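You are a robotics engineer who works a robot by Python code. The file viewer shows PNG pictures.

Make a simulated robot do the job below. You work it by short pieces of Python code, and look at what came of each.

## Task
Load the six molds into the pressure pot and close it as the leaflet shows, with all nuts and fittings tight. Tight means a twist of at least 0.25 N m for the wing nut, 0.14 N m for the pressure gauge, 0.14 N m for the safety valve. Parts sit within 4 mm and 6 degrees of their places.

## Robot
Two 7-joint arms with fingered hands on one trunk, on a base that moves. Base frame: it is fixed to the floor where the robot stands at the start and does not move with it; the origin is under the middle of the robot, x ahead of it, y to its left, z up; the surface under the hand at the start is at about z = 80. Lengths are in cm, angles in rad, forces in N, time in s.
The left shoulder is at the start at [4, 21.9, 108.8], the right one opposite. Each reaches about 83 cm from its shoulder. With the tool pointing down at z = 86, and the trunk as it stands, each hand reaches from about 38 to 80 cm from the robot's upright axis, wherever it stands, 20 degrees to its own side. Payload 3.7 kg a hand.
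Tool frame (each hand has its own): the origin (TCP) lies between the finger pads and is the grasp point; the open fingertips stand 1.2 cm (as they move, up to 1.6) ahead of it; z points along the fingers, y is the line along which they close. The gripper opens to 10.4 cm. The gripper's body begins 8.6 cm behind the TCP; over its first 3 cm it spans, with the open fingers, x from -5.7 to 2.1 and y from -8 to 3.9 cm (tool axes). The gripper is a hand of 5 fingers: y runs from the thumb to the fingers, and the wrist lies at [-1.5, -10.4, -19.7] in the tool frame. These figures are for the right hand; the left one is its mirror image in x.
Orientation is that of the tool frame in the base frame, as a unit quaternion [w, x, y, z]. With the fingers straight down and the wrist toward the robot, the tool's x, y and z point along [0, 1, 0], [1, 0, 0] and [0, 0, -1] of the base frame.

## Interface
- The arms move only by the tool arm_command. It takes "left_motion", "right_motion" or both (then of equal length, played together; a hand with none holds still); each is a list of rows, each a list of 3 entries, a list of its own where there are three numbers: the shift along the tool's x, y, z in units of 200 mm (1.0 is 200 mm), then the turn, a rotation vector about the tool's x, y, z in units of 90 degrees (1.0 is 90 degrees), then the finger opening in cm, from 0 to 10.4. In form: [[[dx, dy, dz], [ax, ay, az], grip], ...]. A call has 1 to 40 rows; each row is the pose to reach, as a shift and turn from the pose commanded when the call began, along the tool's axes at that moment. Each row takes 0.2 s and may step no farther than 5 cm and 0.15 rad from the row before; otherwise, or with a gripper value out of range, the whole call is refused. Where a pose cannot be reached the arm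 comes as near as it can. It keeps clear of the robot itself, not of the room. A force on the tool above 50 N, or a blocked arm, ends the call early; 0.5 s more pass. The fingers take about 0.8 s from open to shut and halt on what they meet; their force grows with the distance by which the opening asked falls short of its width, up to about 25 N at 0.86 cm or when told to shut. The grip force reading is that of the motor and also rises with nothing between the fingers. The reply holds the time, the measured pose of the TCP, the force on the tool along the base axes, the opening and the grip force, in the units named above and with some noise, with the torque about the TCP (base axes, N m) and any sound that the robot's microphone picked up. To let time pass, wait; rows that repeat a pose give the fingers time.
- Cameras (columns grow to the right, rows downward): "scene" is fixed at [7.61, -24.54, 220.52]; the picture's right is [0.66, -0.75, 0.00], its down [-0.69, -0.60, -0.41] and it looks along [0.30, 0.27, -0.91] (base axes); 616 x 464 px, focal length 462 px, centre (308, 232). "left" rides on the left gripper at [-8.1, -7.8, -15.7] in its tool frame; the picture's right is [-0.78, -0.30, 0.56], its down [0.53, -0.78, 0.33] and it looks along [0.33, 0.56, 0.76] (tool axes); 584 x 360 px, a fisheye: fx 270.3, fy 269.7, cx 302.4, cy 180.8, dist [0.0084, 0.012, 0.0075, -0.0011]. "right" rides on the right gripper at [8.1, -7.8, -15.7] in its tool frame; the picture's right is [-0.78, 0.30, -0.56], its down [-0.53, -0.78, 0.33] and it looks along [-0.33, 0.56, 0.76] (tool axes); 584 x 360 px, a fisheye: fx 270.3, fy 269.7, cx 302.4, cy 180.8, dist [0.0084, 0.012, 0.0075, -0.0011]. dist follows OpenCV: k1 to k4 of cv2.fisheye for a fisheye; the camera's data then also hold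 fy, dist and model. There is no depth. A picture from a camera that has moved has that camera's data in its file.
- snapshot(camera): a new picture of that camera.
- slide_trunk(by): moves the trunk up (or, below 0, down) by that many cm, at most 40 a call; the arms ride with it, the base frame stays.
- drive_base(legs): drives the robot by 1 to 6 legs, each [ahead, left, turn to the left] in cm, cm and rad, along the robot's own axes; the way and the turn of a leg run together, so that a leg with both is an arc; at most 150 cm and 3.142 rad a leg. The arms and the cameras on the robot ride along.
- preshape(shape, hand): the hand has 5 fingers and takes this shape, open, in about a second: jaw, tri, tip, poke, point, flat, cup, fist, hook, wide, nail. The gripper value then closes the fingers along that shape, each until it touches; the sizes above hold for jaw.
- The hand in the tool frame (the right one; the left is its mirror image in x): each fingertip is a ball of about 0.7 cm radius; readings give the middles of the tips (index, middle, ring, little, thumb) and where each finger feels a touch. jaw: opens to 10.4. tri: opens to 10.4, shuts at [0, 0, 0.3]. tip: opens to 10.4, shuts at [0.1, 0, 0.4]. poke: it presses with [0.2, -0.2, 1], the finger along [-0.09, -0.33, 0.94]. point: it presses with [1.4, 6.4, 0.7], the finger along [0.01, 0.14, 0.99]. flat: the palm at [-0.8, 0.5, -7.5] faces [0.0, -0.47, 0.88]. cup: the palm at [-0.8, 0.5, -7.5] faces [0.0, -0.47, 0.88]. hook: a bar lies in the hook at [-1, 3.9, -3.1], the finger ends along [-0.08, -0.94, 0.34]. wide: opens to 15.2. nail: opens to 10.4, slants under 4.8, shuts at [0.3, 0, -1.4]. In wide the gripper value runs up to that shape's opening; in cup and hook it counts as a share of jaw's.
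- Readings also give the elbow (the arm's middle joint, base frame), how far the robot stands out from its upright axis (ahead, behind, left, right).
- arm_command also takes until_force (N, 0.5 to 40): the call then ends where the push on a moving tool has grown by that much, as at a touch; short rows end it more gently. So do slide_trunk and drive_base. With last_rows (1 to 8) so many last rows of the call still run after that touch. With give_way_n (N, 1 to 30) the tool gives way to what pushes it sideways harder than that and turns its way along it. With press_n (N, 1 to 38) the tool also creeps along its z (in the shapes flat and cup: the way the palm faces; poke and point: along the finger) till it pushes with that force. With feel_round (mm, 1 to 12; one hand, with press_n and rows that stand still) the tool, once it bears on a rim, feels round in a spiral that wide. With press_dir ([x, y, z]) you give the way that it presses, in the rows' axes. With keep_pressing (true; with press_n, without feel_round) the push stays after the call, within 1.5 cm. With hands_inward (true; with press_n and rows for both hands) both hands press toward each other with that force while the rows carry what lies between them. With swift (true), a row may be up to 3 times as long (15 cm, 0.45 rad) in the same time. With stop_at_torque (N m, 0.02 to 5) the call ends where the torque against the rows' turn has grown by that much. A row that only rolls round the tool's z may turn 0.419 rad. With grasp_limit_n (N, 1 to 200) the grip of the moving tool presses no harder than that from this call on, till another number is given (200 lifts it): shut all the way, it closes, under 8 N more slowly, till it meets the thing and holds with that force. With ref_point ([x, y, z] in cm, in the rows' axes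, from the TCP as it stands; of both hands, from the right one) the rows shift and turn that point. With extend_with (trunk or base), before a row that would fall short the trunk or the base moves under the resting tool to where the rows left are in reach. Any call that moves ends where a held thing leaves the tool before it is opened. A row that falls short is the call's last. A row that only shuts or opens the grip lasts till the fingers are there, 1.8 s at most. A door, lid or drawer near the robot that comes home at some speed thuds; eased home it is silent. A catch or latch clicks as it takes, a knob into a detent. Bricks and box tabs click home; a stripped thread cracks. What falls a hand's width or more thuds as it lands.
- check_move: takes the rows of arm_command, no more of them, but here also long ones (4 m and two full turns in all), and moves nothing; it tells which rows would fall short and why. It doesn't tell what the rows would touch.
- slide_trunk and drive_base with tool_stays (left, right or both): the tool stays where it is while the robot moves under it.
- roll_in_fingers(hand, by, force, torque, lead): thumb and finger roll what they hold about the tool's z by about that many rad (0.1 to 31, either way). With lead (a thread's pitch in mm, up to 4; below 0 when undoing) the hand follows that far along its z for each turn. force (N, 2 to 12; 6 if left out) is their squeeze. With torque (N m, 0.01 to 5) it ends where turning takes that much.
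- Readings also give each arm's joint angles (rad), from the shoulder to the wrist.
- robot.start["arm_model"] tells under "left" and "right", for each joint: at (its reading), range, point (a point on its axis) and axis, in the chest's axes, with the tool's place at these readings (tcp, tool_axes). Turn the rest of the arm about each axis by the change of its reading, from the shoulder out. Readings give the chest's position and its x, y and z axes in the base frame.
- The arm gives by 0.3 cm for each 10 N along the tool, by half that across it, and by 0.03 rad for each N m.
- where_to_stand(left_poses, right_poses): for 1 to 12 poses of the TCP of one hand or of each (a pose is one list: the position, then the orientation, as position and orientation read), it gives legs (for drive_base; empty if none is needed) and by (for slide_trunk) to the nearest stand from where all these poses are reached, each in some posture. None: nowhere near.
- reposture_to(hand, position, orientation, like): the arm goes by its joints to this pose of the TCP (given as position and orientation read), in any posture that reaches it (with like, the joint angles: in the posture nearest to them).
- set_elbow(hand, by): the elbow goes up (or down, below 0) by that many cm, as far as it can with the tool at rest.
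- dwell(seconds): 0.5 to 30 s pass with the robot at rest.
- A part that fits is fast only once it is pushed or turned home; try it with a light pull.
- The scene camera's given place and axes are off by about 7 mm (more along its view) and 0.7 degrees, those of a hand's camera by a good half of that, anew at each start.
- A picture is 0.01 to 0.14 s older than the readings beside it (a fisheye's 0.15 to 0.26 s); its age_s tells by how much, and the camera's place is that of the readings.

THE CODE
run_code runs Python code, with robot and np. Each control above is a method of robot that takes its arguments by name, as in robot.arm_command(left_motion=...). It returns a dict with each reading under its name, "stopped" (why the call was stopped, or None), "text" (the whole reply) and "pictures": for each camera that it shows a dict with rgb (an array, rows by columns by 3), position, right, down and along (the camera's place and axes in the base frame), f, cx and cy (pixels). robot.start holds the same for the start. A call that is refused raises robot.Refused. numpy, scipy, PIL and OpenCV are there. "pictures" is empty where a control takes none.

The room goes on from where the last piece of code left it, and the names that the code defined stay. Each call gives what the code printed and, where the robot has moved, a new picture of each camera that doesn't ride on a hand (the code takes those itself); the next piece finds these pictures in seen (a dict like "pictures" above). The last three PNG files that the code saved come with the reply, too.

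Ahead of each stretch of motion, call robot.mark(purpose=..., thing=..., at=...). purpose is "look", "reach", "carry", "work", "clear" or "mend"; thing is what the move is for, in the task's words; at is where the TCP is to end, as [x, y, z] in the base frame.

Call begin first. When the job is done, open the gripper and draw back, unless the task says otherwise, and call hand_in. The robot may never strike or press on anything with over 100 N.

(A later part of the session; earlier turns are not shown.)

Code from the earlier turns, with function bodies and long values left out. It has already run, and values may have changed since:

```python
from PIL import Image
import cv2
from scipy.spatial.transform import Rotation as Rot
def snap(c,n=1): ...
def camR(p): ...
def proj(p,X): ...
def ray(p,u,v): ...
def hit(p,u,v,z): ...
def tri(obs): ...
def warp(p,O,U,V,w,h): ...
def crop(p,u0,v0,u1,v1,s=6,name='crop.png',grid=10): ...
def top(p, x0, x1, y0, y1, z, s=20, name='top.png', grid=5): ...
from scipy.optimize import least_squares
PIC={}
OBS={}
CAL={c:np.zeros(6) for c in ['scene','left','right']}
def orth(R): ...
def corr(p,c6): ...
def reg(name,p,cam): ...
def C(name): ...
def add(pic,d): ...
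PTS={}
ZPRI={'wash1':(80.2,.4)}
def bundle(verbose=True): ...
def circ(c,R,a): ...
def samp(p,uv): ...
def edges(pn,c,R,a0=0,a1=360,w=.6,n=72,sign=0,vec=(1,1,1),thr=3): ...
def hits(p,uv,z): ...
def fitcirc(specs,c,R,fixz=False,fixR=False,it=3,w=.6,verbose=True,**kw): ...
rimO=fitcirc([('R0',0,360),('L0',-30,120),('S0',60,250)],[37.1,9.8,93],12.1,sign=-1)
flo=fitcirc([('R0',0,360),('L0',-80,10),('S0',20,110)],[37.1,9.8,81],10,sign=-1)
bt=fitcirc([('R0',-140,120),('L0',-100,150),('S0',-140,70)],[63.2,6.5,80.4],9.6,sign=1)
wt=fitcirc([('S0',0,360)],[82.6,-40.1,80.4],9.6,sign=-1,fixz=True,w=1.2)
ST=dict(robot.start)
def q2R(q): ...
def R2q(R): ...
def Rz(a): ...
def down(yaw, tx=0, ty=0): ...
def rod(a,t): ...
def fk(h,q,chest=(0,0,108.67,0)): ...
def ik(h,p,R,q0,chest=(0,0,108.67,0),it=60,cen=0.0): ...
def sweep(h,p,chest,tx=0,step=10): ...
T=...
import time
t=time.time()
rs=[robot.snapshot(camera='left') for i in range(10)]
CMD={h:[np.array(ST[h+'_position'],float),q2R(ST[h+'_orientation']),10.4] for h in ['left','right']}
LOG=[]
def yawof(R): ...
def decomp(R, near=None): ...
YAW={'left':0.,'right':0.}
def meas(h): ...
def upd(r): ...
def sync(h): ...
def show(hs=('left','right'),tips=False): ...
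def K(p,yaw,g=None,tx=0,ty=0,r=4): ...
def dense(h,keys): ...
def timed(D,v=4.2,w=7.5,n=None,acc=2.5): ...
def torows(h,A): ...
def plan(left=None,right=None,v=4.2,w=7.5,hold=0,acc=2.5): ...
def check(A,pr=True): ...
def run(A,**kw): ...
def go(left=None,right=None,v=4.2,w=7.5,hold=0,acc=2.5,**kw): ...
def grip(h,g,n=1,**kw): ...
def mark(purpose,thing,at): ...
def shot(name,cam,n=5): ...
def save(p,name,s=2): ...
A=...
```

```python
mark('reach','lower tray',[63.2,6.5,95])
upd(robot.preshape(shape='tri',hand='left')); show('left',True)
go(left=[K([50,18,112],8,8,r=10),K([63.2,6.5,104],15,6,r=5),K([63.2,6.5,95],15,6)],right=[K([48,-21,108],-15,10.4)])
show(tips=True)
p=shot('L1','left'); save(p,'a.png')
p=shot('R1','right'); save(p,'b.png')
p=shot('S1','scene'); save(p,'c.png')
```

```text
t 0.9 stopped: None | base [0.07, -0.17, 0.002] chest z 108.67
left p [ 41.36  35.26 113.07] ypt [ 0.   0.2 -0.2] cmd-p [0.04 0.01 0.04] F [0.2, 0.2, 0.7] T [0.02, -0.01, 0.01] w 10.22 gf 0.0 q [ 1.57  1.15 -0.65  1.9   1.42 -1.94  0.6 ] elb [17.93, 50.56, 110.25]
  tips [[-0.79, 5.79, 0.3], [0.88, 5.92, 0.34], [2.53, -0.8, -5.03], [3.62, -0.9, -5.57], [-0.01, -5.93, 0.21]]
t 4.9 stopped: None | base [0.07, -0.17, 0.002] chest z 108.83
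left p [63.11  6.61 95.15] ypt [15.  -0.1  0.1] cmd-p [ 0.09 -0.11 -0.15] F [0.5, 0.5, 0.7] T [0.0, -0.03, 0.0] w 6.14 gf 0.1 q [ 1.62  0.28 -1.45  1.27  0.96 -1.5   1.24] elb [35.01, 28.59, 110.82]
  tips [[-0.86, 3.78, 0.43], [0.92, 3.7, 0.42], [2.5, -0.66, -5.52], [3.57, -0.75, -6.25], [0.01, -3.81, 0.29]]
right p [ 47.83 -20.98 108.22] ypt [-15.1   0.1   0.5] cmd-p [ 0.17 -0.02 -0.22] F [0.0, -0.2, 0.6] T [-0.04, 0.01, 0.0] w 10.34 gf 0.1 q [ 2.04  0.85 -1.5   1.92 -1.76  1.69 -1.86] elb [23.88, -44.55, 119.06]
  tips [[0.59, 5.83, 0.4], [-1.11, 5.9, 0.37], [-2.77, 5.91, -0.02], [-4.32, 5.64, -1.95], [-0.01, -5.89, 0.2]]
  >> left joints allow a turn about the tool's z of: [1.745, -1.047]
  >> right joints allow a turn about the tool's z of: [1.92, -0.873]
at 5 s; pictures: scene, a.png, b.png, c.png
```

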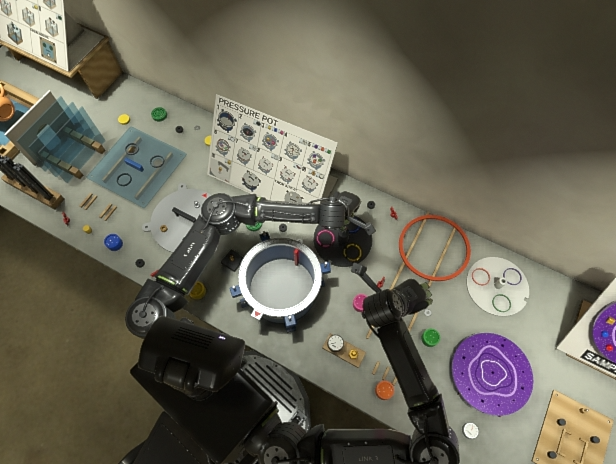

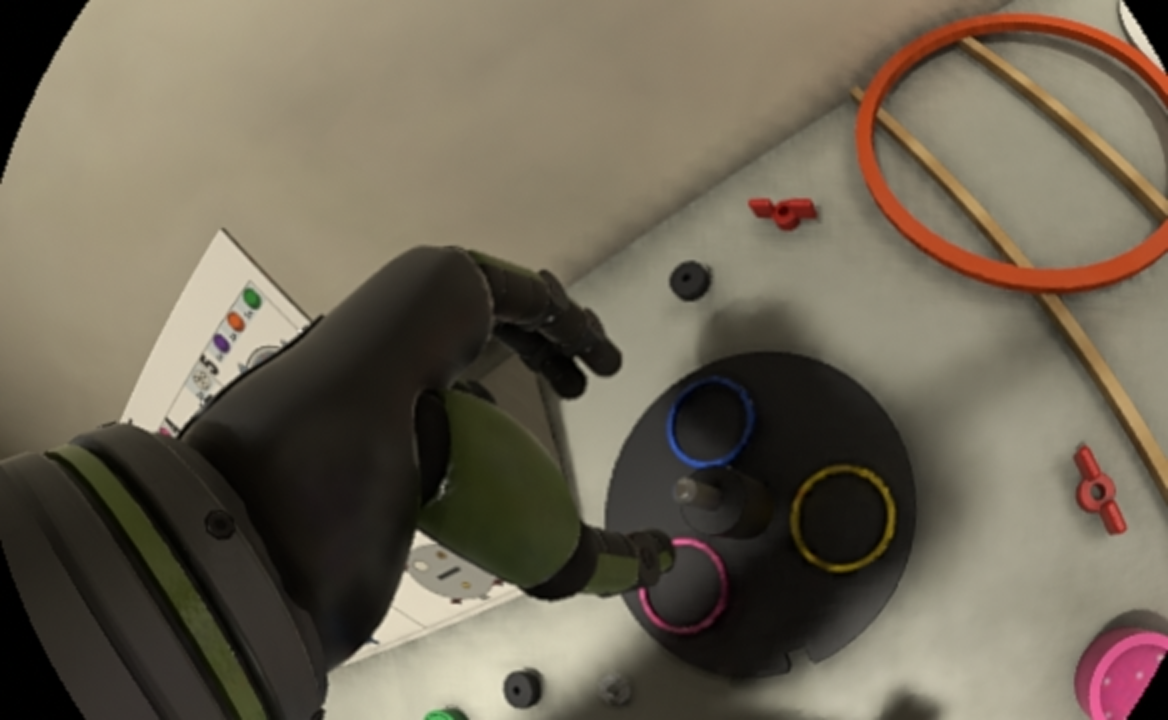

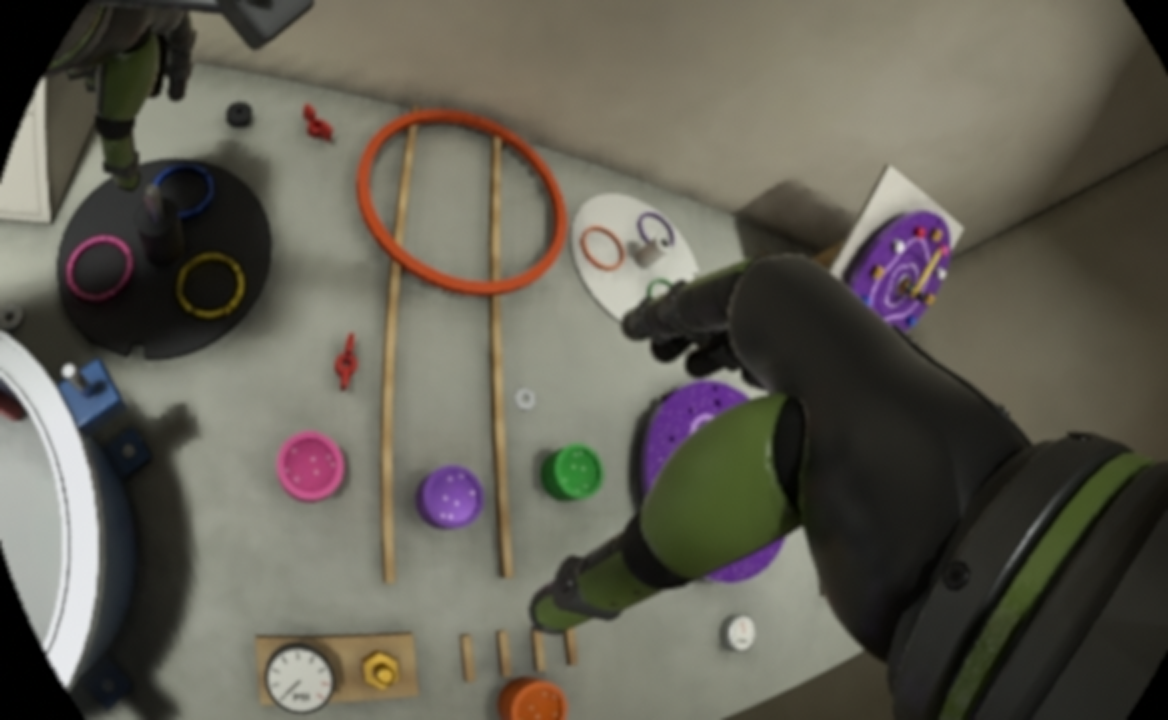

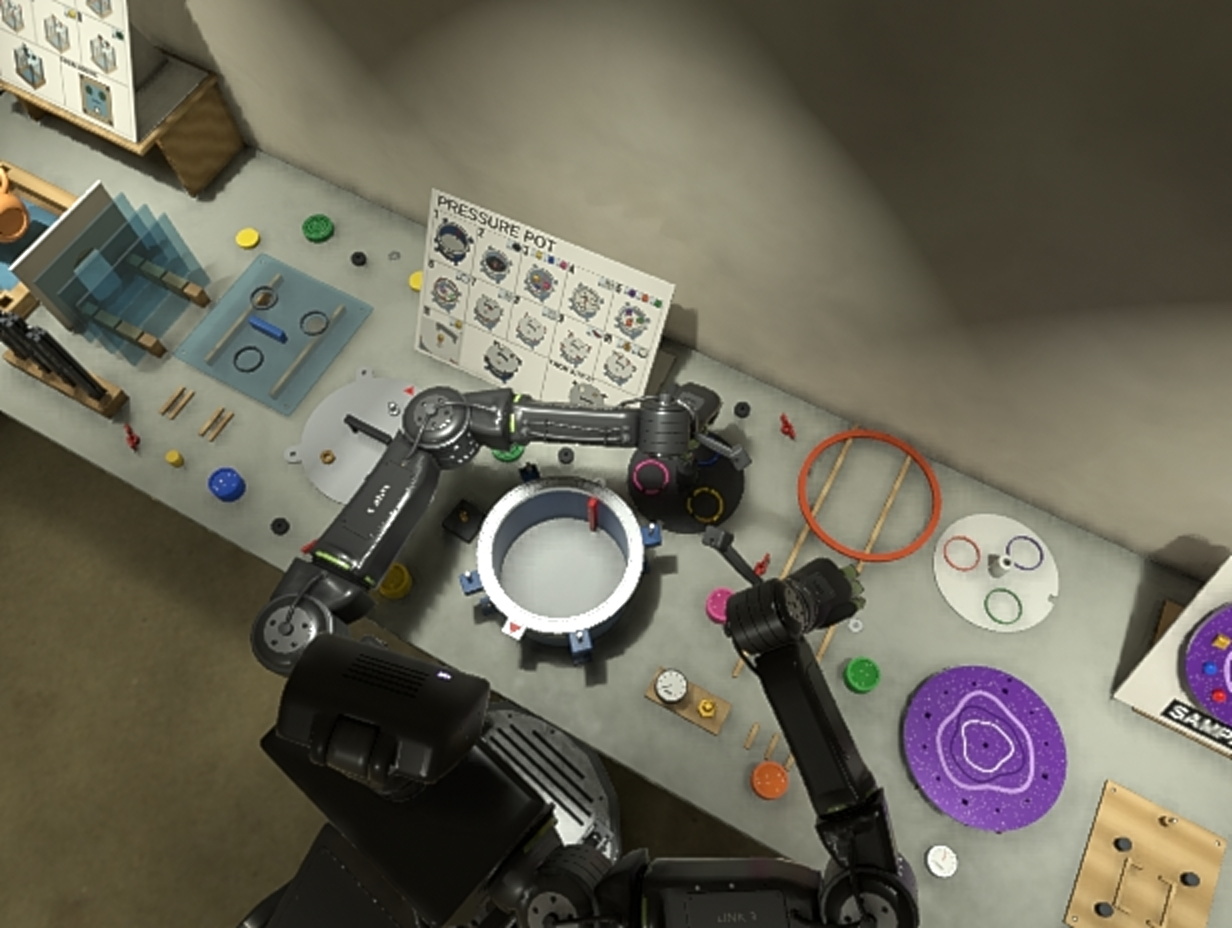

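```python
CIRC={}; EOBS={}; DP={}
def corr2(p,c6,d6):
    q=corr(p,c6)
    if d6 is not None:
        q['position']=q['position']+d6[:3]; Rm=camR(q)@Rot.from_rotvec(d6[3:]).as_matrix().T; q['right'],q['down'],q['along']=Rm
    return q
def C(name): return corr2(PIC[name],CAL[PIC[name]['cam']],DP.get(name))
def rays_cam(p,uv):
    q=dict(p); q['right'],q['down'],q['along']=np.eye(3)
    return np.array([ray(q,*x) for x in uv])
def addc(name,specs,c=None,R=None,n=36,w=.4,**kw):
    if c is None: c,R=CIRC[name]
    CIRC[name]=(np.array(c,float),R)
    for pn,a0,a1 in specs:
        uv=edges(pn,c,R,a0,a1,w=w,n=n,**kw)
        if len(uv): EOBS.setdefault(name,{})[pn]=rays_cam(PIC[pn],uv)
from scipy.sparse import lil_matrix
CZ={}
def bundle(verbose=False):
    names=[k for k in OBS if len(OBS[k])>=2]; cn=list(EOBS)
    X0=[PTS[k] if k in PTS else tri([(C(pn),*uv) for pn,uv in OBS[k].items()])[0] for k in names]
    cams=list(CAL)
    pics=[pn for pn in PIC if PIC[pn]['cam']!='scene' and (any(pn in OBS[k] for k in names) or any(pn in EOBS[k] for k in cn))]
    o1=18; o2=o1+6*len(pics); o3=o2+3*len(names)
    def res(x,det=False):
        cal={c:x[6*i:6*i+6] for i,c in enumerate(cams)}; dp={pn:x[o1+6*i:o1+6*i+6] for i,pn in enumerate(pics)}
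        X=x[o2:o3].reshape(-1,3); Y=x[o3:].reshape(-1,4); r=[]; D={}
        for pn,p in PIC.items():
            idx=[i for i,k in enumerate(names) if pn in OBS[k]]; jdx=[j for j,k in enumerate(cn) if pn in EOBS[k]]
            if not idx and not jdx: continue
            q=corr2(p,cal[p['cam']],dp.get(pn)); Rm=camR(q)
            if idx:
                e=proj(q,X[idx])-np.array([OBS[names[i]][pn] for i in idx]); r.append(e.ravel()/.5)
                for i,ee in zip(idx,e): D.setdefault(names[i],{})[pn]=np.round(ee,1).tolist()
            for j in jdx:
                d=EOBS[cn[j]][pn]@Rm; t=(Y[j,2]-q['position'][2])/d[:,2]; Z=q['position']+d*t[:,None]
                e=(np.hypot(Z[:,0]-Y[j,0],Z[:,1]-Y[j,1])-Y[j,3])/t*q['f']
                e=e-0*np.median(e)
                r.append(np.sign(e)*np.sqrt(np.log1p((e/.6)**2))*.6/.8); D.setdefault(cn[j],{})[pn]=(round(float(np.median(e)),2),round(float(np.median(np.abs(e))),2))
        for c in cams:
            s=(np.array([.7,.7,1.0,.012,.012,.012]) if c=='scene' else np.array([.3,.3,.4,.006,.006,.006])); r.append(cal[c]/s)
        for pn in pics: r.append(dp[pn]/(np.array([.06,.06,.06,.002,.002,.002])*PIC[pn].get('loose',1)))
        for k,(z,s) in ZPRI.items():
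            if k in names: r.append([(X[names.index(k),2]-z)/s])
            if k in cn: r.append([(Y[cn.index(k),2]-z)/s])
        r.append(.3*(Y[:,2]-np.array([CIRC[k][0][2] for k in cn])))
        return D if det else np.concatenate(r)
    x0=np.concatenate([CAL[c] for c in cams]+[DP.get(pn,np.zeros(6)) for pn in pics]+X0+[[*CIRC[k][0],CIRC[k][1]] for k in cn])
    s=least_squares(res,x0,loss='soft_l1',f_scale=2.5,x_scale='jac',max_nfev=15)
    for i,c in enumerate(cams): CAL[c]=s.x[6*i:6*i+6]
    for i,pn in enumerate(pics): DP[pn]=s.x[o1+6*i:o1+6*i+6]
    D=res(s.x,True)
    for i,k in enumerate(names):
        PTS[k]=s.x[o2:o3].reshape(-1,3)[i]
        if verbose is True or (verbose and k in verbose): print(k,PTS[k],D[k])
    for j,k in enumerate(cn):
        y=s.x[o3:].reshape(-1,4)[j]; CIRC[k]=(y[:3],y[3])
        if verbose is True or (verbose and k in verbose): print(k,y,D[k])
    for c in cams: print(c,CAL[c][:3],np.degrees(CAL[c][3:]))
    print({pn:(np.round(DP[pn][:3],2).tolist(),np.round(np.degrees(DP[pn][3:]),2).tolist()) for pn in pics})
addc('rimO',[('R0',0,360),('L0',-30,120),('S0',60,250),('S1',-30,250),('R1',-130,-50)],*rimO,sign=-1)
addc('floor',[('R0',0,360),('L0',-80,10),('S1',-60,110)],*flo,sign=-1)
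addc('btray',[('R0',-140,120),('L0',-100,150),('S0',-140,70),('L1',-150,60),('R1',-160,20)],*bt,sign=1,w=.6)
addc('gaskO',[('S0',0,360),('L0',60,220),('R0',30,200),('L1',0,220),('R1',0,360)],*go_ if False else (np.array([80.39,-18.19,81.45]),11.69),sign=-1,vec=(1,-1,0),w=.6)
addc('gaskI',[('S0',0,360),('L0',60,220),('R0',30,200),('L1',0,220),('R1',0,360)],[80.23,-18.17,81.84],10.35,sign=1,vec=(1,-1,0),w=.6)
addc('wtray',[('S0',0,360),('R1',-20,160)],*wt,sign=-1,w=.6)
for k,c in(('cPink',[59.4,10.89,81]),('cYel',[61.4,1,81]),('cBlue',[68.93,7.67,81])):
    addc(k,[('L0',0,360),('R0',0,360),('L1',0,360),('R1',0,360)],c,3.0,w=.45,sign=-1,vec={'cPink':(1,0,0),'cYel':(1,1,0),'cBlue':(0,0,1)}[k])
crop(C('L1'),290,80,584,360,5,'a.png',10)
crop(C('R1'),0,40,300,360,4,'b.png',10)
t=time.time(); bundle(True); print(time.time()-t)
```

```text
puckF [78.38  7.37 81.71] {'S0': [-0.0, 0.1], 'L0': [-0.1, 0.0], 'R0': [0.0, -0.0]}
pinT [62.57  6.63 88.98] {'S0': [-0.0, 0.1], 'L0': [-0.0, -0.0], 'R0': [-0.0, -0.0]}
pinB [62.68  6.47 84.92] {'L0': [-0.3, -0.3], 'R0': [-0.2, 0.4]}
rPink [58.78 10.94 81.12] {'L0': [0.0, 0.0], 'R0': [0.0, -0.0]}
rYel [60.79  1.14 81.02] {'S0': [-0.1, 0.2], 'L0': [-0.1, -0.0], 'R0': [0.1, -0.0]}
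rBlue [68.26  7.75 80.96] {'S0': [-0.1, 0.3], 'L0': [-0.0, 0.1], 'R0': [0.1, -0.2]}
wash1 [52.56 16.91 80.35] {'L0': [-0.3, -0.2], 'R0': [-0.1, 0.4]}
puckN [52.43 23.99 81.75] {'S0': [-0.0, -0.1], 'L0': [-0.0, -0.0], 'R0': [0.0, 0.0]}
sFL [42.75 21.71 97.16] {'L0': [0.1, 0.1], 'R0': [0.1, -0.1]}
sFR [47.22  1.82 97.06] {'L0': [-0.0, -0.0], 'R0': [-0.0, 0.1]}
wnB [ 58.13 -12.11  81.38] {'S0': [-0.0, 0.0], 'L0': [0.3, 0.3], 'R0': [0.2, -0.4]}
wnA [80.7  -0.43 81.18] {'S0': [0.0, -0.1], 'L0': [0.1, 0.0]}
leafBR [61.16 17.77 80.7 ] {'S0': [0.1, -0.1], 'L0': [0.1, 0.1], 'R0': [0.0, -0.1]}
ribT [45.78 11.94 92.49] {'L0': [0.2, 0.2], 'R0': [0.1, -0.3]}
gdisc [47.45 32.56 81.66] {'S0': [-0.0, -0.3], 'L0': [0.2, 0.2], 'R0': [0.2, -0.1]}
dart [33.27 28.14 86.51] {'S0': [0.3, 0.1], 'L0': [0.0, 0.1], 'R0': [-0.0, -0.1]}
plFL [35.56 31.18 81.61] {'S0': [-0.0, 0.1], 'L0': [-0.1, -0.2], 'R0': [-0.2, 0.2]}
plNL [30.27 30.49 81.81] {'S0': [-0.1, -0.2], 'L0': [-0.1, -0.2], 'R0': [-0.1, 0.3]}
plNR [30.92 25.2  81.02] {'S0': [-0.1, 0.0], 'L0': [-0.0, -0.0]}
lidFR [44.94 43.32 81.46] {'S0': [-0.0, 0.0], 'L0': [-0.0, -0.0]}
lidNR [27.28 38.26 81.33] {'S0': [0.0, 0.0], 'L0': [-0.0, 0.0]}
lidFL [41.14 60.73 81.49] {'S0': [0.0, -0.3], 'L0': [0.1, 0.1]}
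portB [28.1  44.36 81.83] {'S0': [-0.1, -0.0], 'L0': [0.0, -0.0]}
sNL [25.01 16.46 97.17] {'S0': [-0.1, -0.1], 'R0': [0.1, 0.0]}
sNR [28.88 -0.92 97.29] {'S0': [-0.1, 0.0], 'R0': [0.0, -0.0]}
gauge [ 34.16 -13.53  84.9 ] {'S0': [-0.1, 0.0], 'R0': [0.0, -0.0]}
valve [ 35.45 -19.43  84.48] {'S0': [0.1, -0.1], 'R0': [-0.1, 0.1]}
pdisc [ 57.6  -52.69  82.89] {'S0': [0.0, -0.0], 'R0': [-0.0, 0.0]}
timer [ 40.76 -56.51  82.11] {'S0': [-0.0, 0.0], 'R0': [0.0, -0.0]}
rimO [36.57  9.89 94.12 11.91] {'S0': (0.06, 0.16), 'L0': (0.01, 0.13), 'R0': (-0.04, 0.15), 'R1': (0.01, 0.1), 'S1': (0.09, 0.16)}
floor [36.56  9.88 81.6   9.91] {'L0': (-0.01, 0.1), 'R0': (0.01, 0.1), 'S1': (0.05, 0.1)}
btray [62.48  6.65 80.63  9.74] {'S0': (0.01, 0.1), 'L0': (0.05, 0.13), 'R0': (-0.25, 0.25), 'L1': (-0.03, 0.15), 'R1': (0.18, 0.2)}
gaskO [ 79.59 -17.83  81.78  11.62] {'S0': (-0.1, 0.1), 'L0': (0.17, 0.33), 'R0': (0.05, 0.19), 'L1': (-0.03, 0.31), 'R1': (-0.0, 0.16)}
gaskI [ 79.37 -17.75  82.11  10.22] {'S0': (0.0, 0.11), 'L0': (-0.01, 0.17), 'R0': (-0.21, 0.26), 'L1': (0.15, 0.63), 'R1': (-0.06, 0.24)}
wtray [ 82.36 -40.31  80.69   9.68] {'S0': (0.04, 0.1), 'R1': (-0.0, 0.09)}
cPink [58.75 10.96 81.31  2.96] {'L0': (-0.08, 0.09), 'R0': (0.26, 0.26), 'L1': (-0.25, 0.27), 'R1': (-0.01, 0.07)}
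cYel [60.77  1.14 81.21  2.95] {'L0': (0.05, 0.13), 'R0': (0.35, 0.35), 'L1': (-0.44, 0.44), 'R1': (-0.0, 0.17)}
cBlue [68.24  7.78 81.25  2.97] {'L0': (0.02, 0.13), 'R0': (0.34, 0.36), 'L1': (-0.29, 0.36), 'R1': (0.1, 0.17)}
scene [0.41 0.02 1.17] [0.73 0.45 0.11]
left [0.06 0.06 0.17] [-0.3   0.27 -0.13]
right [ 0.03  0.19 -0.38] [-0.3  -0.43 -0.13]
{'L0': ([-0.0, 0.02, -0.01], [-0.04, -0.02, -0.02]), 'R0': ([-0.0, -0.01, 0.02], [0.04, 0.02, 0.06]), 'L1': ([0.01, -0.02, 0.0], [0.0, 0.06, 0.04]), 'R1': ([-0.01, 0.01, -0.01], [-0.01, 0.03, -0.05])}
27.15344786643982
at 5 s; pictures: a.png, b.png
```

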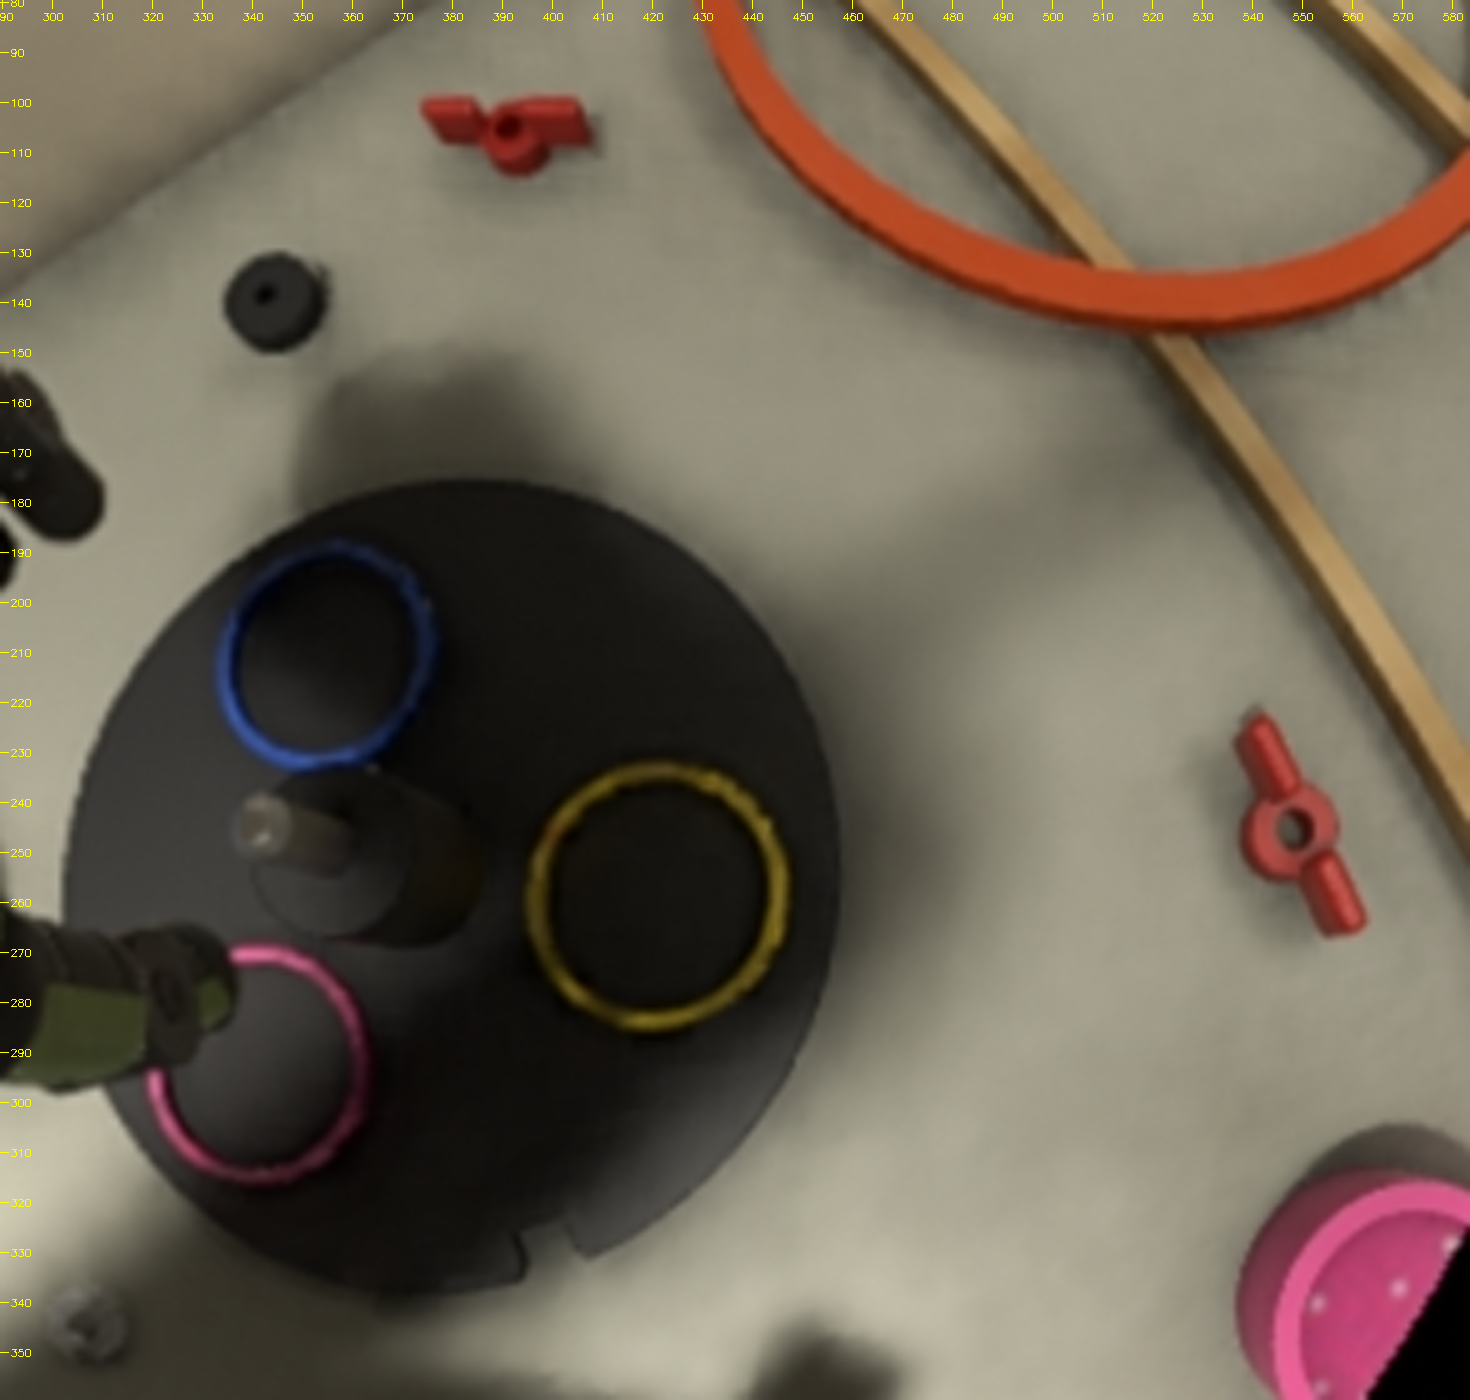

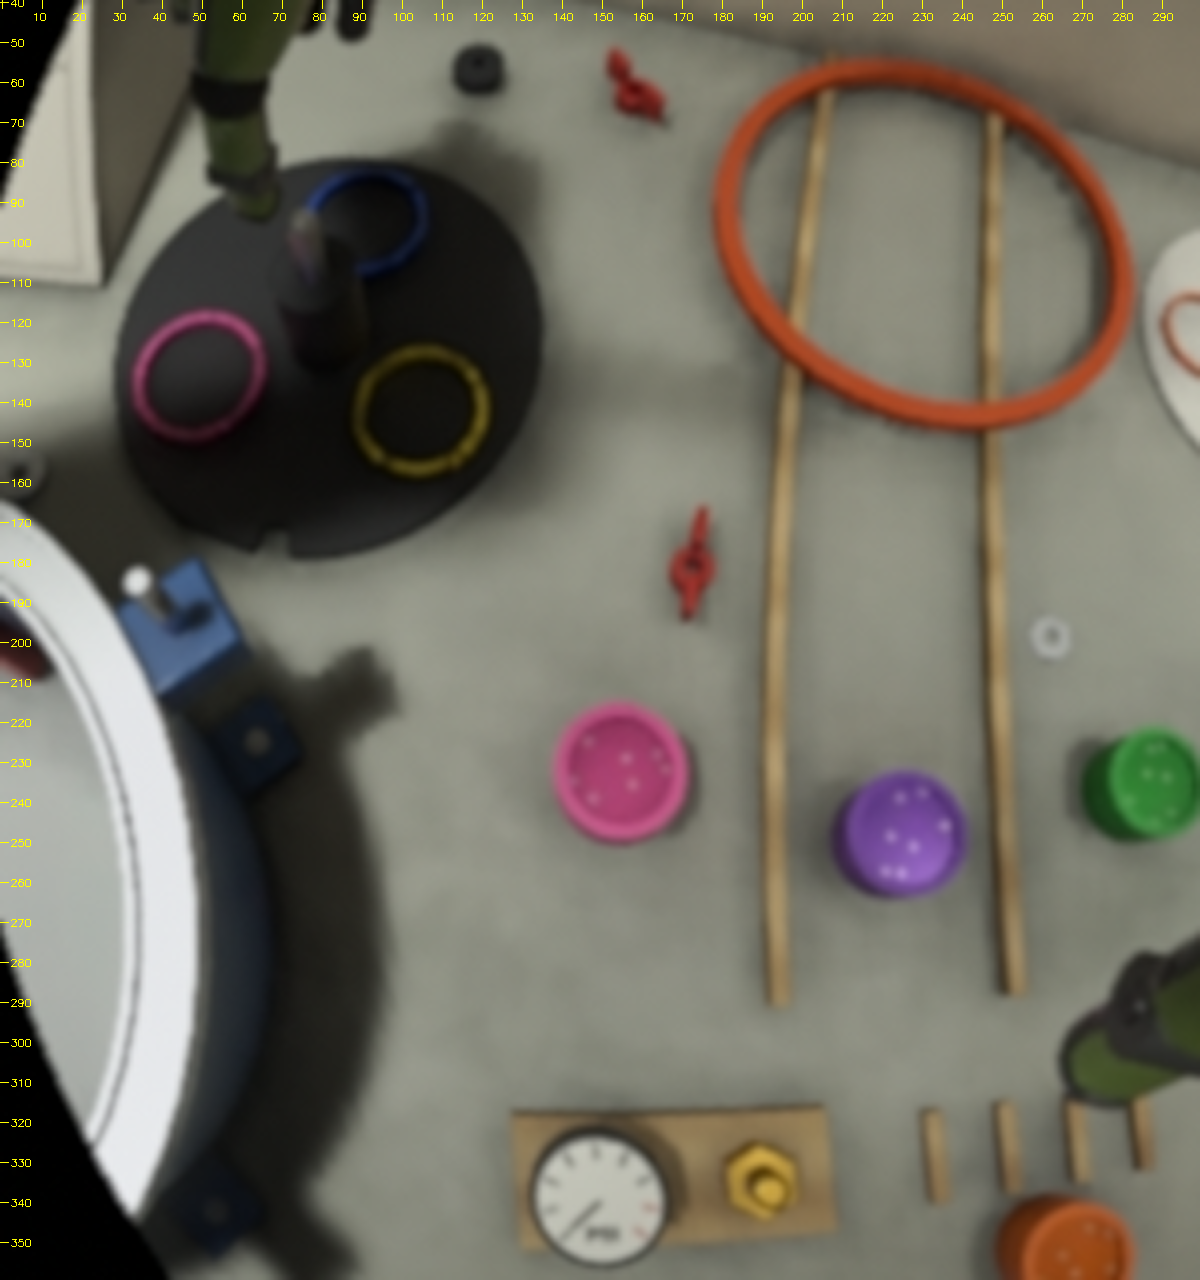

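```python
def px(u0,v0,s,**d): return {k:(u0+x/s-.5,v0+y/s-.5) for k,(x,y) in d.items()}
add('L1',px(290,80,5,puckF=(266,294),wnA=(508,127),wnB=(1294,829),pinT=(260,824),wash1=(87,1327)))
add('R1',px(0,40,4,puckF=(479,63),wnA=(636,97),wnB=(692,566),leafBR=(104,286),sFR=(137,581),puckN=(20,472),gauge=(599,1198),valve=(769,1190),wash3=(1051,637)))
add('S0',px(260,180,5,wash3=(839,663)))
add('S1',dict(sFR=(328.0,263.6)) if False else {})
def tipsbase(h,p=None):
    if p is None: t,R=meas(h); T=np.array(ST[h+'_fingertips'])
    else: (t,R),T=p['tool'],p['tips']
    return t+T@R.T
def overlay(p,pts,u0,v0,u1,v1,s=5,name='a.png',rad=.7,curves=()):
    a=crop(p,u0,v0,u1,v1,s,None,10)
    for X in pts:
        uv=proj(p,X); r=rad/np.linalg.norm(X-p['position'])*p['f']
        c=(int((uv[0]-u0+.5)*s*16),int((uv[1]-v0+.5)*s*16)); cv2.circle(a,c,int(r*s*16),(0,255,255),1,cv2.LINE_AA,4); cv2.circle(a,c,16,(0,255,255),1,cv2.LINE_AA,4)
    for X in curves:
        uv=(proj(p,X)-[u0,v0]+.5)*s
        for q in uv: cv2.circle(a,(int(q[0]*16),int(q[1]*16)),16,(255,0,255),-1,cv2.LINE_AA,4)
    if name: Image.fromarray(a).save(name)
    return a
def bright(p,g=.6):
    q=dict(p); q['rgb']=(255*(p['rgb']/255.)**g).astype(np.uint8); return q
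overlay(bright(PIC['L1']),tipsbase('left'),240,140,380,310,7,'a.png')
overlay(bright(C('R1')),tipsbase('left'),20,0,140,120,8,'b.png')
overlay(bright(PIC['R1']),tipsbase('right'),250,130,400,330,6,'c.png');
```

```text
at 5 s; pictures: a.png, b.png, c.png
```

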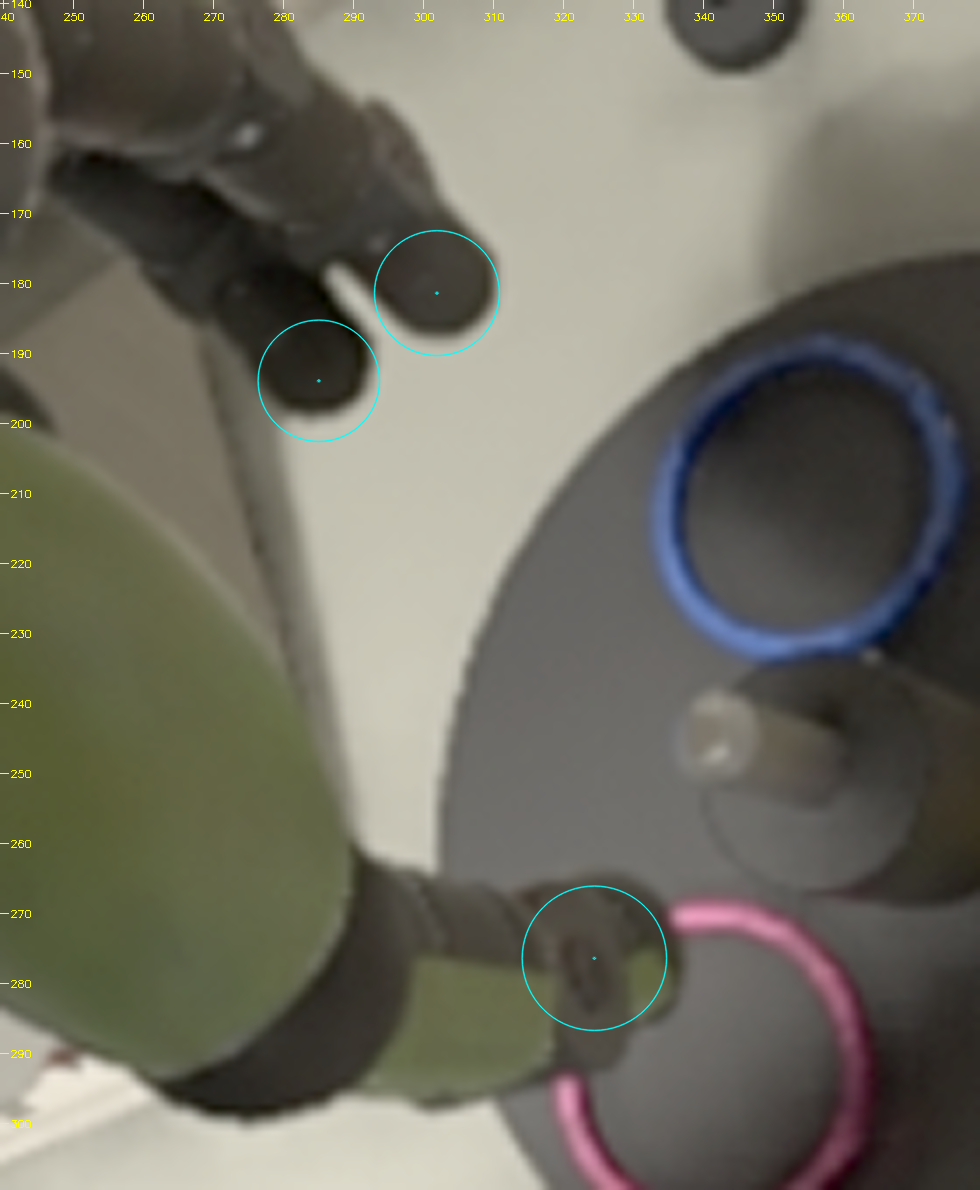

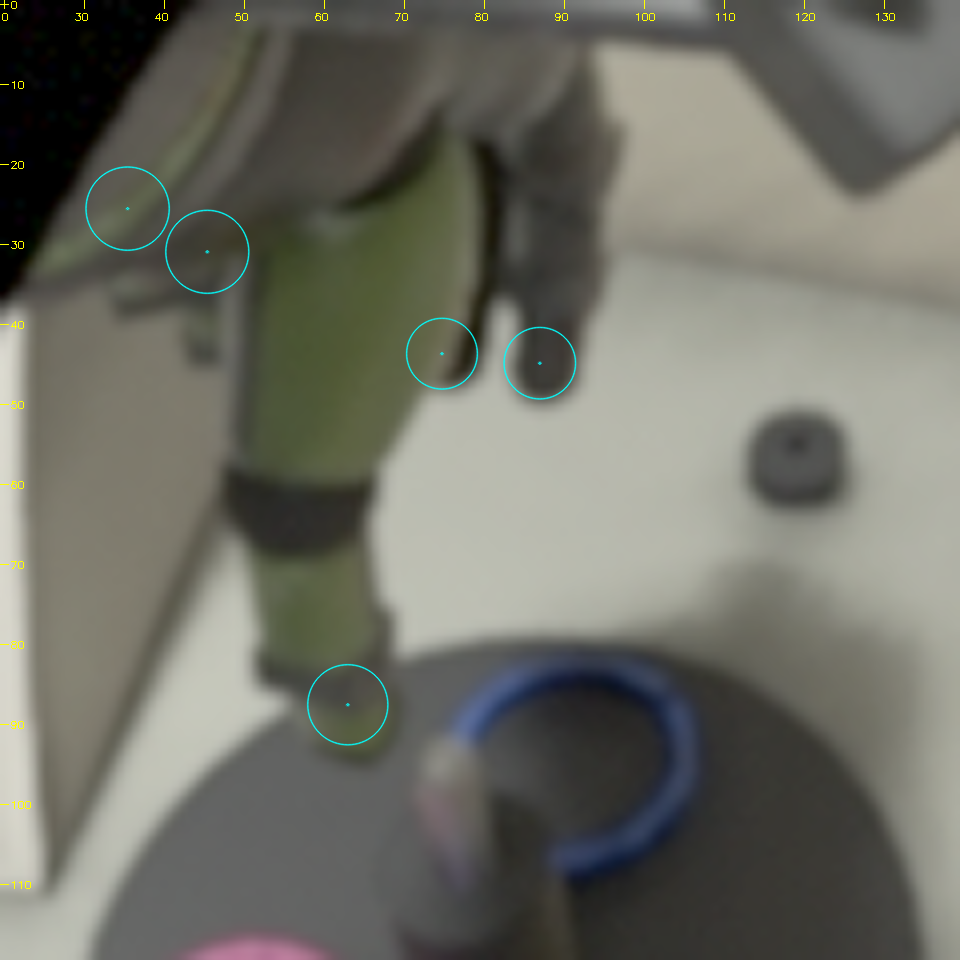

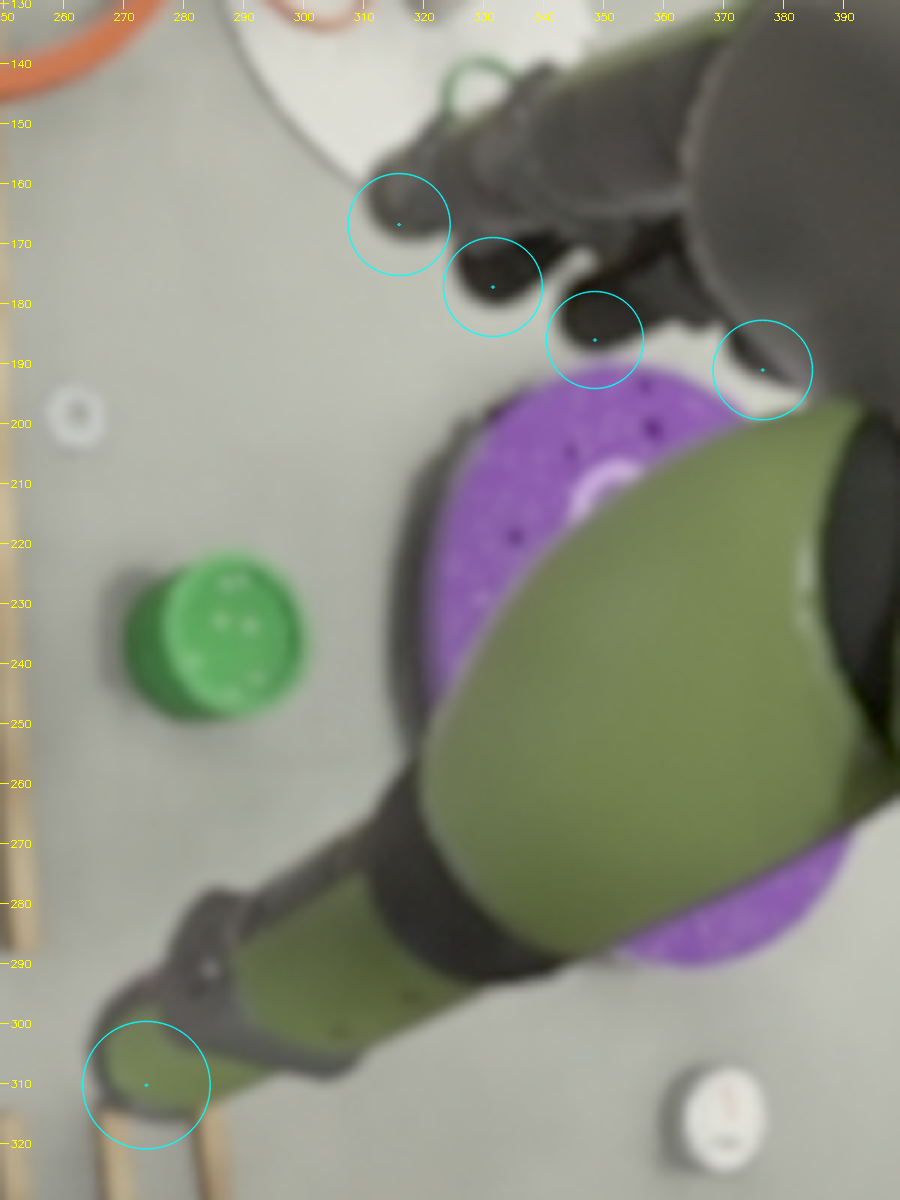

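```python
KNOWN=[]  # (picture, X in base frame (as read), uv, sigma, rides)
tl=tipsbase('left',PIC['L1']); tr=tipsbase('right',PIC['R1'])
KNOWN+=[('L1',tl[0],(302.3,179.7),1.2,1),('L1',tl[1],(284.5,190.8),1.2,1),('L1',tl[4],(326,275.5),1.5,1)]
KNOWN+=[('R1',tr[0],(317.3,162),1.2,1),('R1',tr[1],(332.5,173),1.2,1),('R1',tr[2],(349.5,181),1.2,1),('R1',tr[4],(275.5,305),1.5,1),('R1',tl[0],(87.4,45.3),1.5,0)]
def bundle(verbose=False,nfev=20):
    names=[k for k in OBS if len(OBS[k])>=2]; cn=list(EOBS)
    X0=[PTS[k] if k in PTS else tri([(C(pn),*uv) for pn,uv in OBS[k].items()])[0] for k in names]
    cams=list(CAL)
    used=[pn for pn in PIC if any(pn in OBS[k] for k in names) or any(pn in EOBS[k] for k in cn)]
    pics=[pn for pn in used if PIC[pn]['cam']!='scene']
    o1=18; o2=o1+6*len(pics); o3=o2+3*len(names)
    IDX={pn:[i for i,k in enumerate(names) if pn in OBS[k]] for pn in used}; JDX={pn:[j for j,k in enumerate(cn) if pn in EOBS[k]] for pn in used}
    UV={pn:np.array([OBS[names[i]][pn] for i in IDX[pn]]) for pn in used}
    def res(x,det=False,sp=None):
        cal={c:x[6*i:6*i+6] for i,c in enumerate(cams)}; dp={pn:x[o1+6*i:o1+6*i+6] for i,pn in enumerate(pics)}
        X=x[o2:o3].reshape(-1,3); Y=x[o3:].reshape(-1,4); r=[]; D={}
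        def put(e,cols):
            r.append(e)
            if sp is not None: sp.append((len(e),cols))
        for pn in used:
            p=PIC[pn]; idx=IDX[pn]; ci=cams.index(p['cam']); cc=list(range(6*ci,6*ci+6))
            if pn in dp: k=o1+6*pics.index(pn); cc+=list(range(k,k+6))
            q=corr2(p,cal[p['cam']],dp.get(pn)); Rm=camR(q)
            if idx:
                e=proj(q,X[idx])-UV[pn]
                for i,ee in zip(idx,e):
                    put(ee/.4,cc+[o2+3*i+a for a in range(3)])
                    if det: D.setdefault(names[i],{})[pn]=np.round(ee,1).tolist()
            for j in JDX[pn]:
                d=EOBS[cn[j]][pn]@Rm; t=(Y[j,2]-q['position'][2])/d[:,2]; Z=q['position']+d*t[:,None]
                e=(np.hypot(Z[:,0]-Y[j,0],Z[:,1]-Y[j,1])-Y[j,3])/t*q['f']
                if det: D.setdefault(cn[j],{})[pn]=(round(float(np.median(e)),2),round(float(np.median(np.abs(e))),2))
                wt_=1/(1+(e/.8)**2); e=e-.75*(e*wt_).sum()/wt_.sum()
                put(np.sign(e)*np.sqrt(np.log1p((e/.6)**2))*.6/.8,cc+[o3+4*j+a for a in range(4)])
            for kn in KNOWN:
                if kn[0]==pn:
                    e=proj(corr(p,cal[p['cam']]) if kn[4] else q,kn[1])-kn[2]; put(e/kn[3],cc)
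                    if det: D.setdefault('known',[]).append((pn,np.round(e,1).tolist()))
        for i,c in enumerate(cams):
            s=(np.array([.7,.7,1.0,.012,.012,.012]) if c=='scene' else np.array([.3,.3,.4,.006,.006,.006])); put(cal[c]/s,list(range(6*i,6*i+6)))
        for i,pn in enumerate(pics): put(dp[pn]/(np.array([.05,.05,.05,.002,.002,.002])*PIC[pn].get('loose',1)),list(range(o1+6*i,o1+6*i+6)))
        for k,(z,s) in ZPRI.items():
            if k in names: put(np.array([(X[names.index(k),2]-z)/s]),[o2+3*names.index(k)+2])
            if k in cn: put(np.array([(Y[cn.index(k),2]-z)/s]),[o3+4*cn.index(k)+2])
        for j,k in enumerate(cn): put(np.array([.3*(Y[j,2]-CIRC[k][0][2])]),[o3+4*j+2])
        return D if det else np.concatenate(r)
    x=np.concatenate([CAL[c] for c in cams]+[DP.get(pn,np.zeros(6)) for pn in pics]+X0+[[*CIRC[k][0],CIRC[k][1]] for k in cn])
    sp=[]; r=res(x,sp=sp); M=np.zeros((len(r),len(x)),bool); i=0
    for n,cols in sp: M[i:i+n,cols]=True; i+=n
    groups=[]
    for j in range(len(x)):
        for g in groups:
            if not (g[1]&M[:,j]).any(): g[0].append(j); g[1]|=M[:,j]; break
        else: groups.append([[j],M[:,j].copy()])
    for it in range(nfev):
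        r=res(x); J=np.zeros(M.shape)
        for cols,_ in groups:
            d=np.zeros(len(x)); d[cols]=1e-5; dr=(res(x+d)-r)/1e-5
            for j in cols: J[M[:,j],j]=dr[M[:,j]]
        w=1/np.sqrt(1+(r/2.5)**2); H=J.T@(J*w[:,None]); dx=-np.linalg.solve(H+1e-6*np.eye(len(x)),J.T@(w*r)); x=x+dx*(.8 if it else .5)
        if np.abs(dx).max()<.01: break
    sd=np.sqrt(np.diag(np.linalg.inv(H+1e-6*np.eye(len(x)))))
    for i,c in enumerate(cams): CAL[c]=x[6*i:6*i+6]
    for i,pn in enumerate(pics): DP[pn]=x[o1+6*i:o1+6*i+6]
    D=res(x,True)
    for i,k in enumerate(names):
        PTS[k]=x[o2:o3].reshape(-1,3)[i]
        if verbose is True or (verbose and k in verbose): print(k,PTS[k],'sd',sd[o2+3*i:o2+3*i+3],D[k])
    for j,k in enumerate(cn):
        y=x[o3:].reshape(-1,4)[j]; CIRC[k]=(y[:3],y[3])
        if verbose is True or (verbose and k in verbose): print(k,y,'sd',sd[o3+4*j:o3+4*j+4],D[k])
    print('its',it,D.get('known'))
    for c in cams: print(c,CAL[c][:3],np.degrees(CAL[c][3:]))
    print({pn:(np.round(DP[pn][:3],2).tolist(),np.round(np.degrees(DP[pn][3:]),2).tolist()) for pn in pics})
t=time.time(); bundle(['pinT','pinB','wash1','wash3','wnA','wnB','sFL','sFR','sNL','sNR','leafBR','gauge','valve','rimO','floor','btray','wtray','cPink','cYel','cBlue']); print(time.time()-t)
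```

```text
pinT [62.6   6.72 89.06] sd [0.09 0.07 0.14] {'S0': [0.0, 0.0], 'L0': [-0.0, -0.0], 'R0': [-0.0, -0.1], 'L1': [0.0, 0.0]}
pinB [62.71  6.55 84.98] sd [0.2  0.11 0.3 ] {'L0': [-0.3, -0.3], 'R0': [-0.2, 0.4]}
wash1 [52.48 16.99 80.63] sd [0.1  0.09 0.16] {'L0': [0.2, -0.1], 'R0': [-0.3, 0.6], 'L1': [-0.2, -0.4]}
sFL [42.83 21.82 97.15] sd [0.09 0.08 0.18] {'L0': [0.1, 0.1], 'R0': [0.1, -0.1]}
sFR [47.2   1.93 97.12] sd [0.08 0.07 0.12] {'L0': [0.2, -0.0], 'R0': [-0.2, 0.1], 'R1': [0.1, -0.2]}
wnB [ 58.13 -11.93  81.51] sd [0.1  0.09 0.17] {'S0': [-0.1, -0.2], 'L0': [0.1, 0.2], 'R0': [0.3, -0.7], 'L1': [0.0, 0.0], 'R1': [0.1, 0.3]}
wnA [80.83 -0.37 81.16] sd [0.19 0.09 0.23] {'S0': [0.2, -0.2], 'L0': [-0.2, 0.1], 'L1': [0.9, 0.2], 'R1': [-0.5, -1.1]}
leafBR [61.18 17.86 80.81] sd [0.12 0.09 0.19] {'S0': [-0.0, -0.1], 'L0': [0.2, 0.1], 'R0': [-0.0, -0.0], 'R1': [0.1, -0.1]}
sNL [25.08 16.55 97.29] sd [0.11 0.12 0.32] {'S0': [0.0, 0.0], 'R0': [-0.0, -0.0]}
sNR [28.93 -0.78 97.4 ] sd [0.09 0.1  0.26] {'S0': [0.0, -0.0], 'R0': [-0.0, 0.0]}
gauge [ 34.18 -13.36  84.93] sd [0.1  0.1  0.22] {'S0': [-0.0, 0.0], 'R0': [0.0, -0.1], 'R1': [0.0, 0.1]}
valve [ 35.42 -19.18  84.61] sd [0.1  0.11 0.23] {'S0': [-0.1, -0.2], 'R0': [-0.1, 0.2], 'R1': [0.1, -0.1]}
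wash3 [ 60.65 -28.5   80.45] sd [0.21 0.17 0.43] {'S0': [-0.0, 0.0], 'R1': [0.0, -0.0]}
rimO [36.62 10.02 94.17 11.91] sd [0.08 0.08 0.14 0.04] {'S0': (0.0, 0.15), 'L0': (-0.02, 0.14), 'R0': (-0.09, 0.15), 'R1': (0.06, 0.08), 'S1': (0.09, 0.14)}
floor [36.62 10.02 81.68  9.89] sd [0.09 0.09 0.27 0.1 ] {'L0': (-0.09, 0.11), 'R0': (0.04, 0.12), 'S1': (0.09, 0.12)}
btray [62.5   6.77 80.76  9.71] sd [0.1  0.08 0.15 0.04] {'S0': (0.06, 0.12), 'L0': (0.07, 0.11), 'R0': (-0.22, 0.22), 'L1': (-0.08, 0.11), 'R1': (0.34, 0.34)}
wtray [ 82.33 -40.21  80.61   9.67] sd [0.22 0.17 0.26 0.1 ] {'S0': (0.08, 0.1), 'R1': (-0.04, 0.1)}
cPink [58.78 11.07 81.43  2.95] sd [0.09 0.08 0.14 0.04] {'L0': (-0.01, 0.07), 'R0': (0.34, 0.34), 'L1': (-0.34, 0.48), 'R1': (0.07, 0.09)}
cYel [60.74  1.27 81.37  2.93] sd [0.09 0.07 0.14 0.04] {'L0': (0.1, 0.13), 'R0': (0.43, 0.43), 'L1': (-0.53, 0.53), 'R1': (0.14, 0.21)}
cBlue [68.24  7.88 81.39  2.95] sd [0.11 0.08 0.15 0.04] {'L0': (0.12, 0.15), 'R0': (0.4, 0.42), 'L1': (-0.43, 0.46), 'R1': (0.24, 0.24)}
its 19 [('L1', [-0.7, -0.5]), ('L1', [0.0, 1.1]), ('L1', [-1.4, -0.3]), ('R1', [0.1, 1.0]), ('R1', [0.3, 0.3]), ('R1', [0.1, 1.0]), ('R1', [0.3, -1.8]), ('R1', [-0.3, 0.5])]
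scene [0.18 0.03 1.37] [0.78 0.53 0.23]
left [-0.08  0.11  0.23] [-0.17  0.26 -0.01]
right [ 0.07  0.22 -0.38] [-0.3  -0.54  0.07]
{'L0': ([-0.01, -0.01, 0.01], [-0.05, -0.02, 0.03]), 'R0': ([0.01, 0.03, 0.0], [0.0, -0.04, 0.09]), 'L1': ([0.01, -0.01, -0.02], [-0.04, 0.07, -0.05]), 'R1': ([-0.01, -0.01, 0.01], [0.09, 0.06, -0.04])}
3.2490339279174805
at 5 s; pictures: none, as the robot has not moved
```

```python
sync('left')
mark('reach','lower tray',[62.55,6.73,83.3])
go(left=[K([62.5,6.72,91],15,5.5),K([62.5,6.72,83.3],15,5.5)],v=3.5)
show('left',True)
grip('left',0.0)
show('left',True)
p=shot('L2','left'); save(bright(p),'a.png')
p=shot('R2','right'); crop(bright(p),20,40,170,190,7,'b.png');
```

```text
t 6.5 stopped: None | base [0.07, -0.17, 0.002] chest z 109.09
left p [62.62  6.4  83.23] ypt [15.  -0.1  0.1] cmd-p [-0.12  0.32  0.07] F [0.2, -0.3, -1.7] T [0.0, -0.01, -0.02] w 5.48 gf 0.1 q [ 1.42  0.29 -1.53  1.3   0.8  -1.36  1.36] elb [34.72, 29.13, 104.68]
  tips [[-0.92, 3.58, 0.39], [0.92, 3.53, 0.36], [2.5, -0.66, -5.52], [3.57, -0.75, -6.25], [-0.04, -3.5, 0.34]]
  >> left joints allow a turn about the tool's z of: [1.745, -1.047]
t 8.2 stopped: None | base [0.07, -0.17, 0.002] chest z 109.09
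left p [62.61  6.37 83.22] ypt [14.9 -0.1  0.1] cmd-p [-0.11  0.35  0.08] F [0.7, 0.4, -0.6] T [0.03, -0.01, -0.03] w 2.67 gf 17.8 q [ 1.42  0.29 -1.54  1.3   0.8  -1.36  1.36] elb [34.55, 28.97, 104.25]
  tips [[-0.88, 1.79, 0.43], [0.91, 2.14, 0.38], [2.55, -0.74, -6.04], [3.62, -0.75, -6.58], [0.0, -2.31, 0.28]]
  >> left_mean force: [0.16, -0.25, -0.06]
  >> left_touch: [[-0.64, 1.39, 0.4], [0.83, 1.61, 0.47], -, -, [0.08, -1.8, 0.31]]
  >> right_mean force: [0.0, 0.0, 0.05]
  >> left joints allow a turn about the tool's z of: [1.745, -1.047]
at 8 s; pictures: scene, a.png, b.png
```

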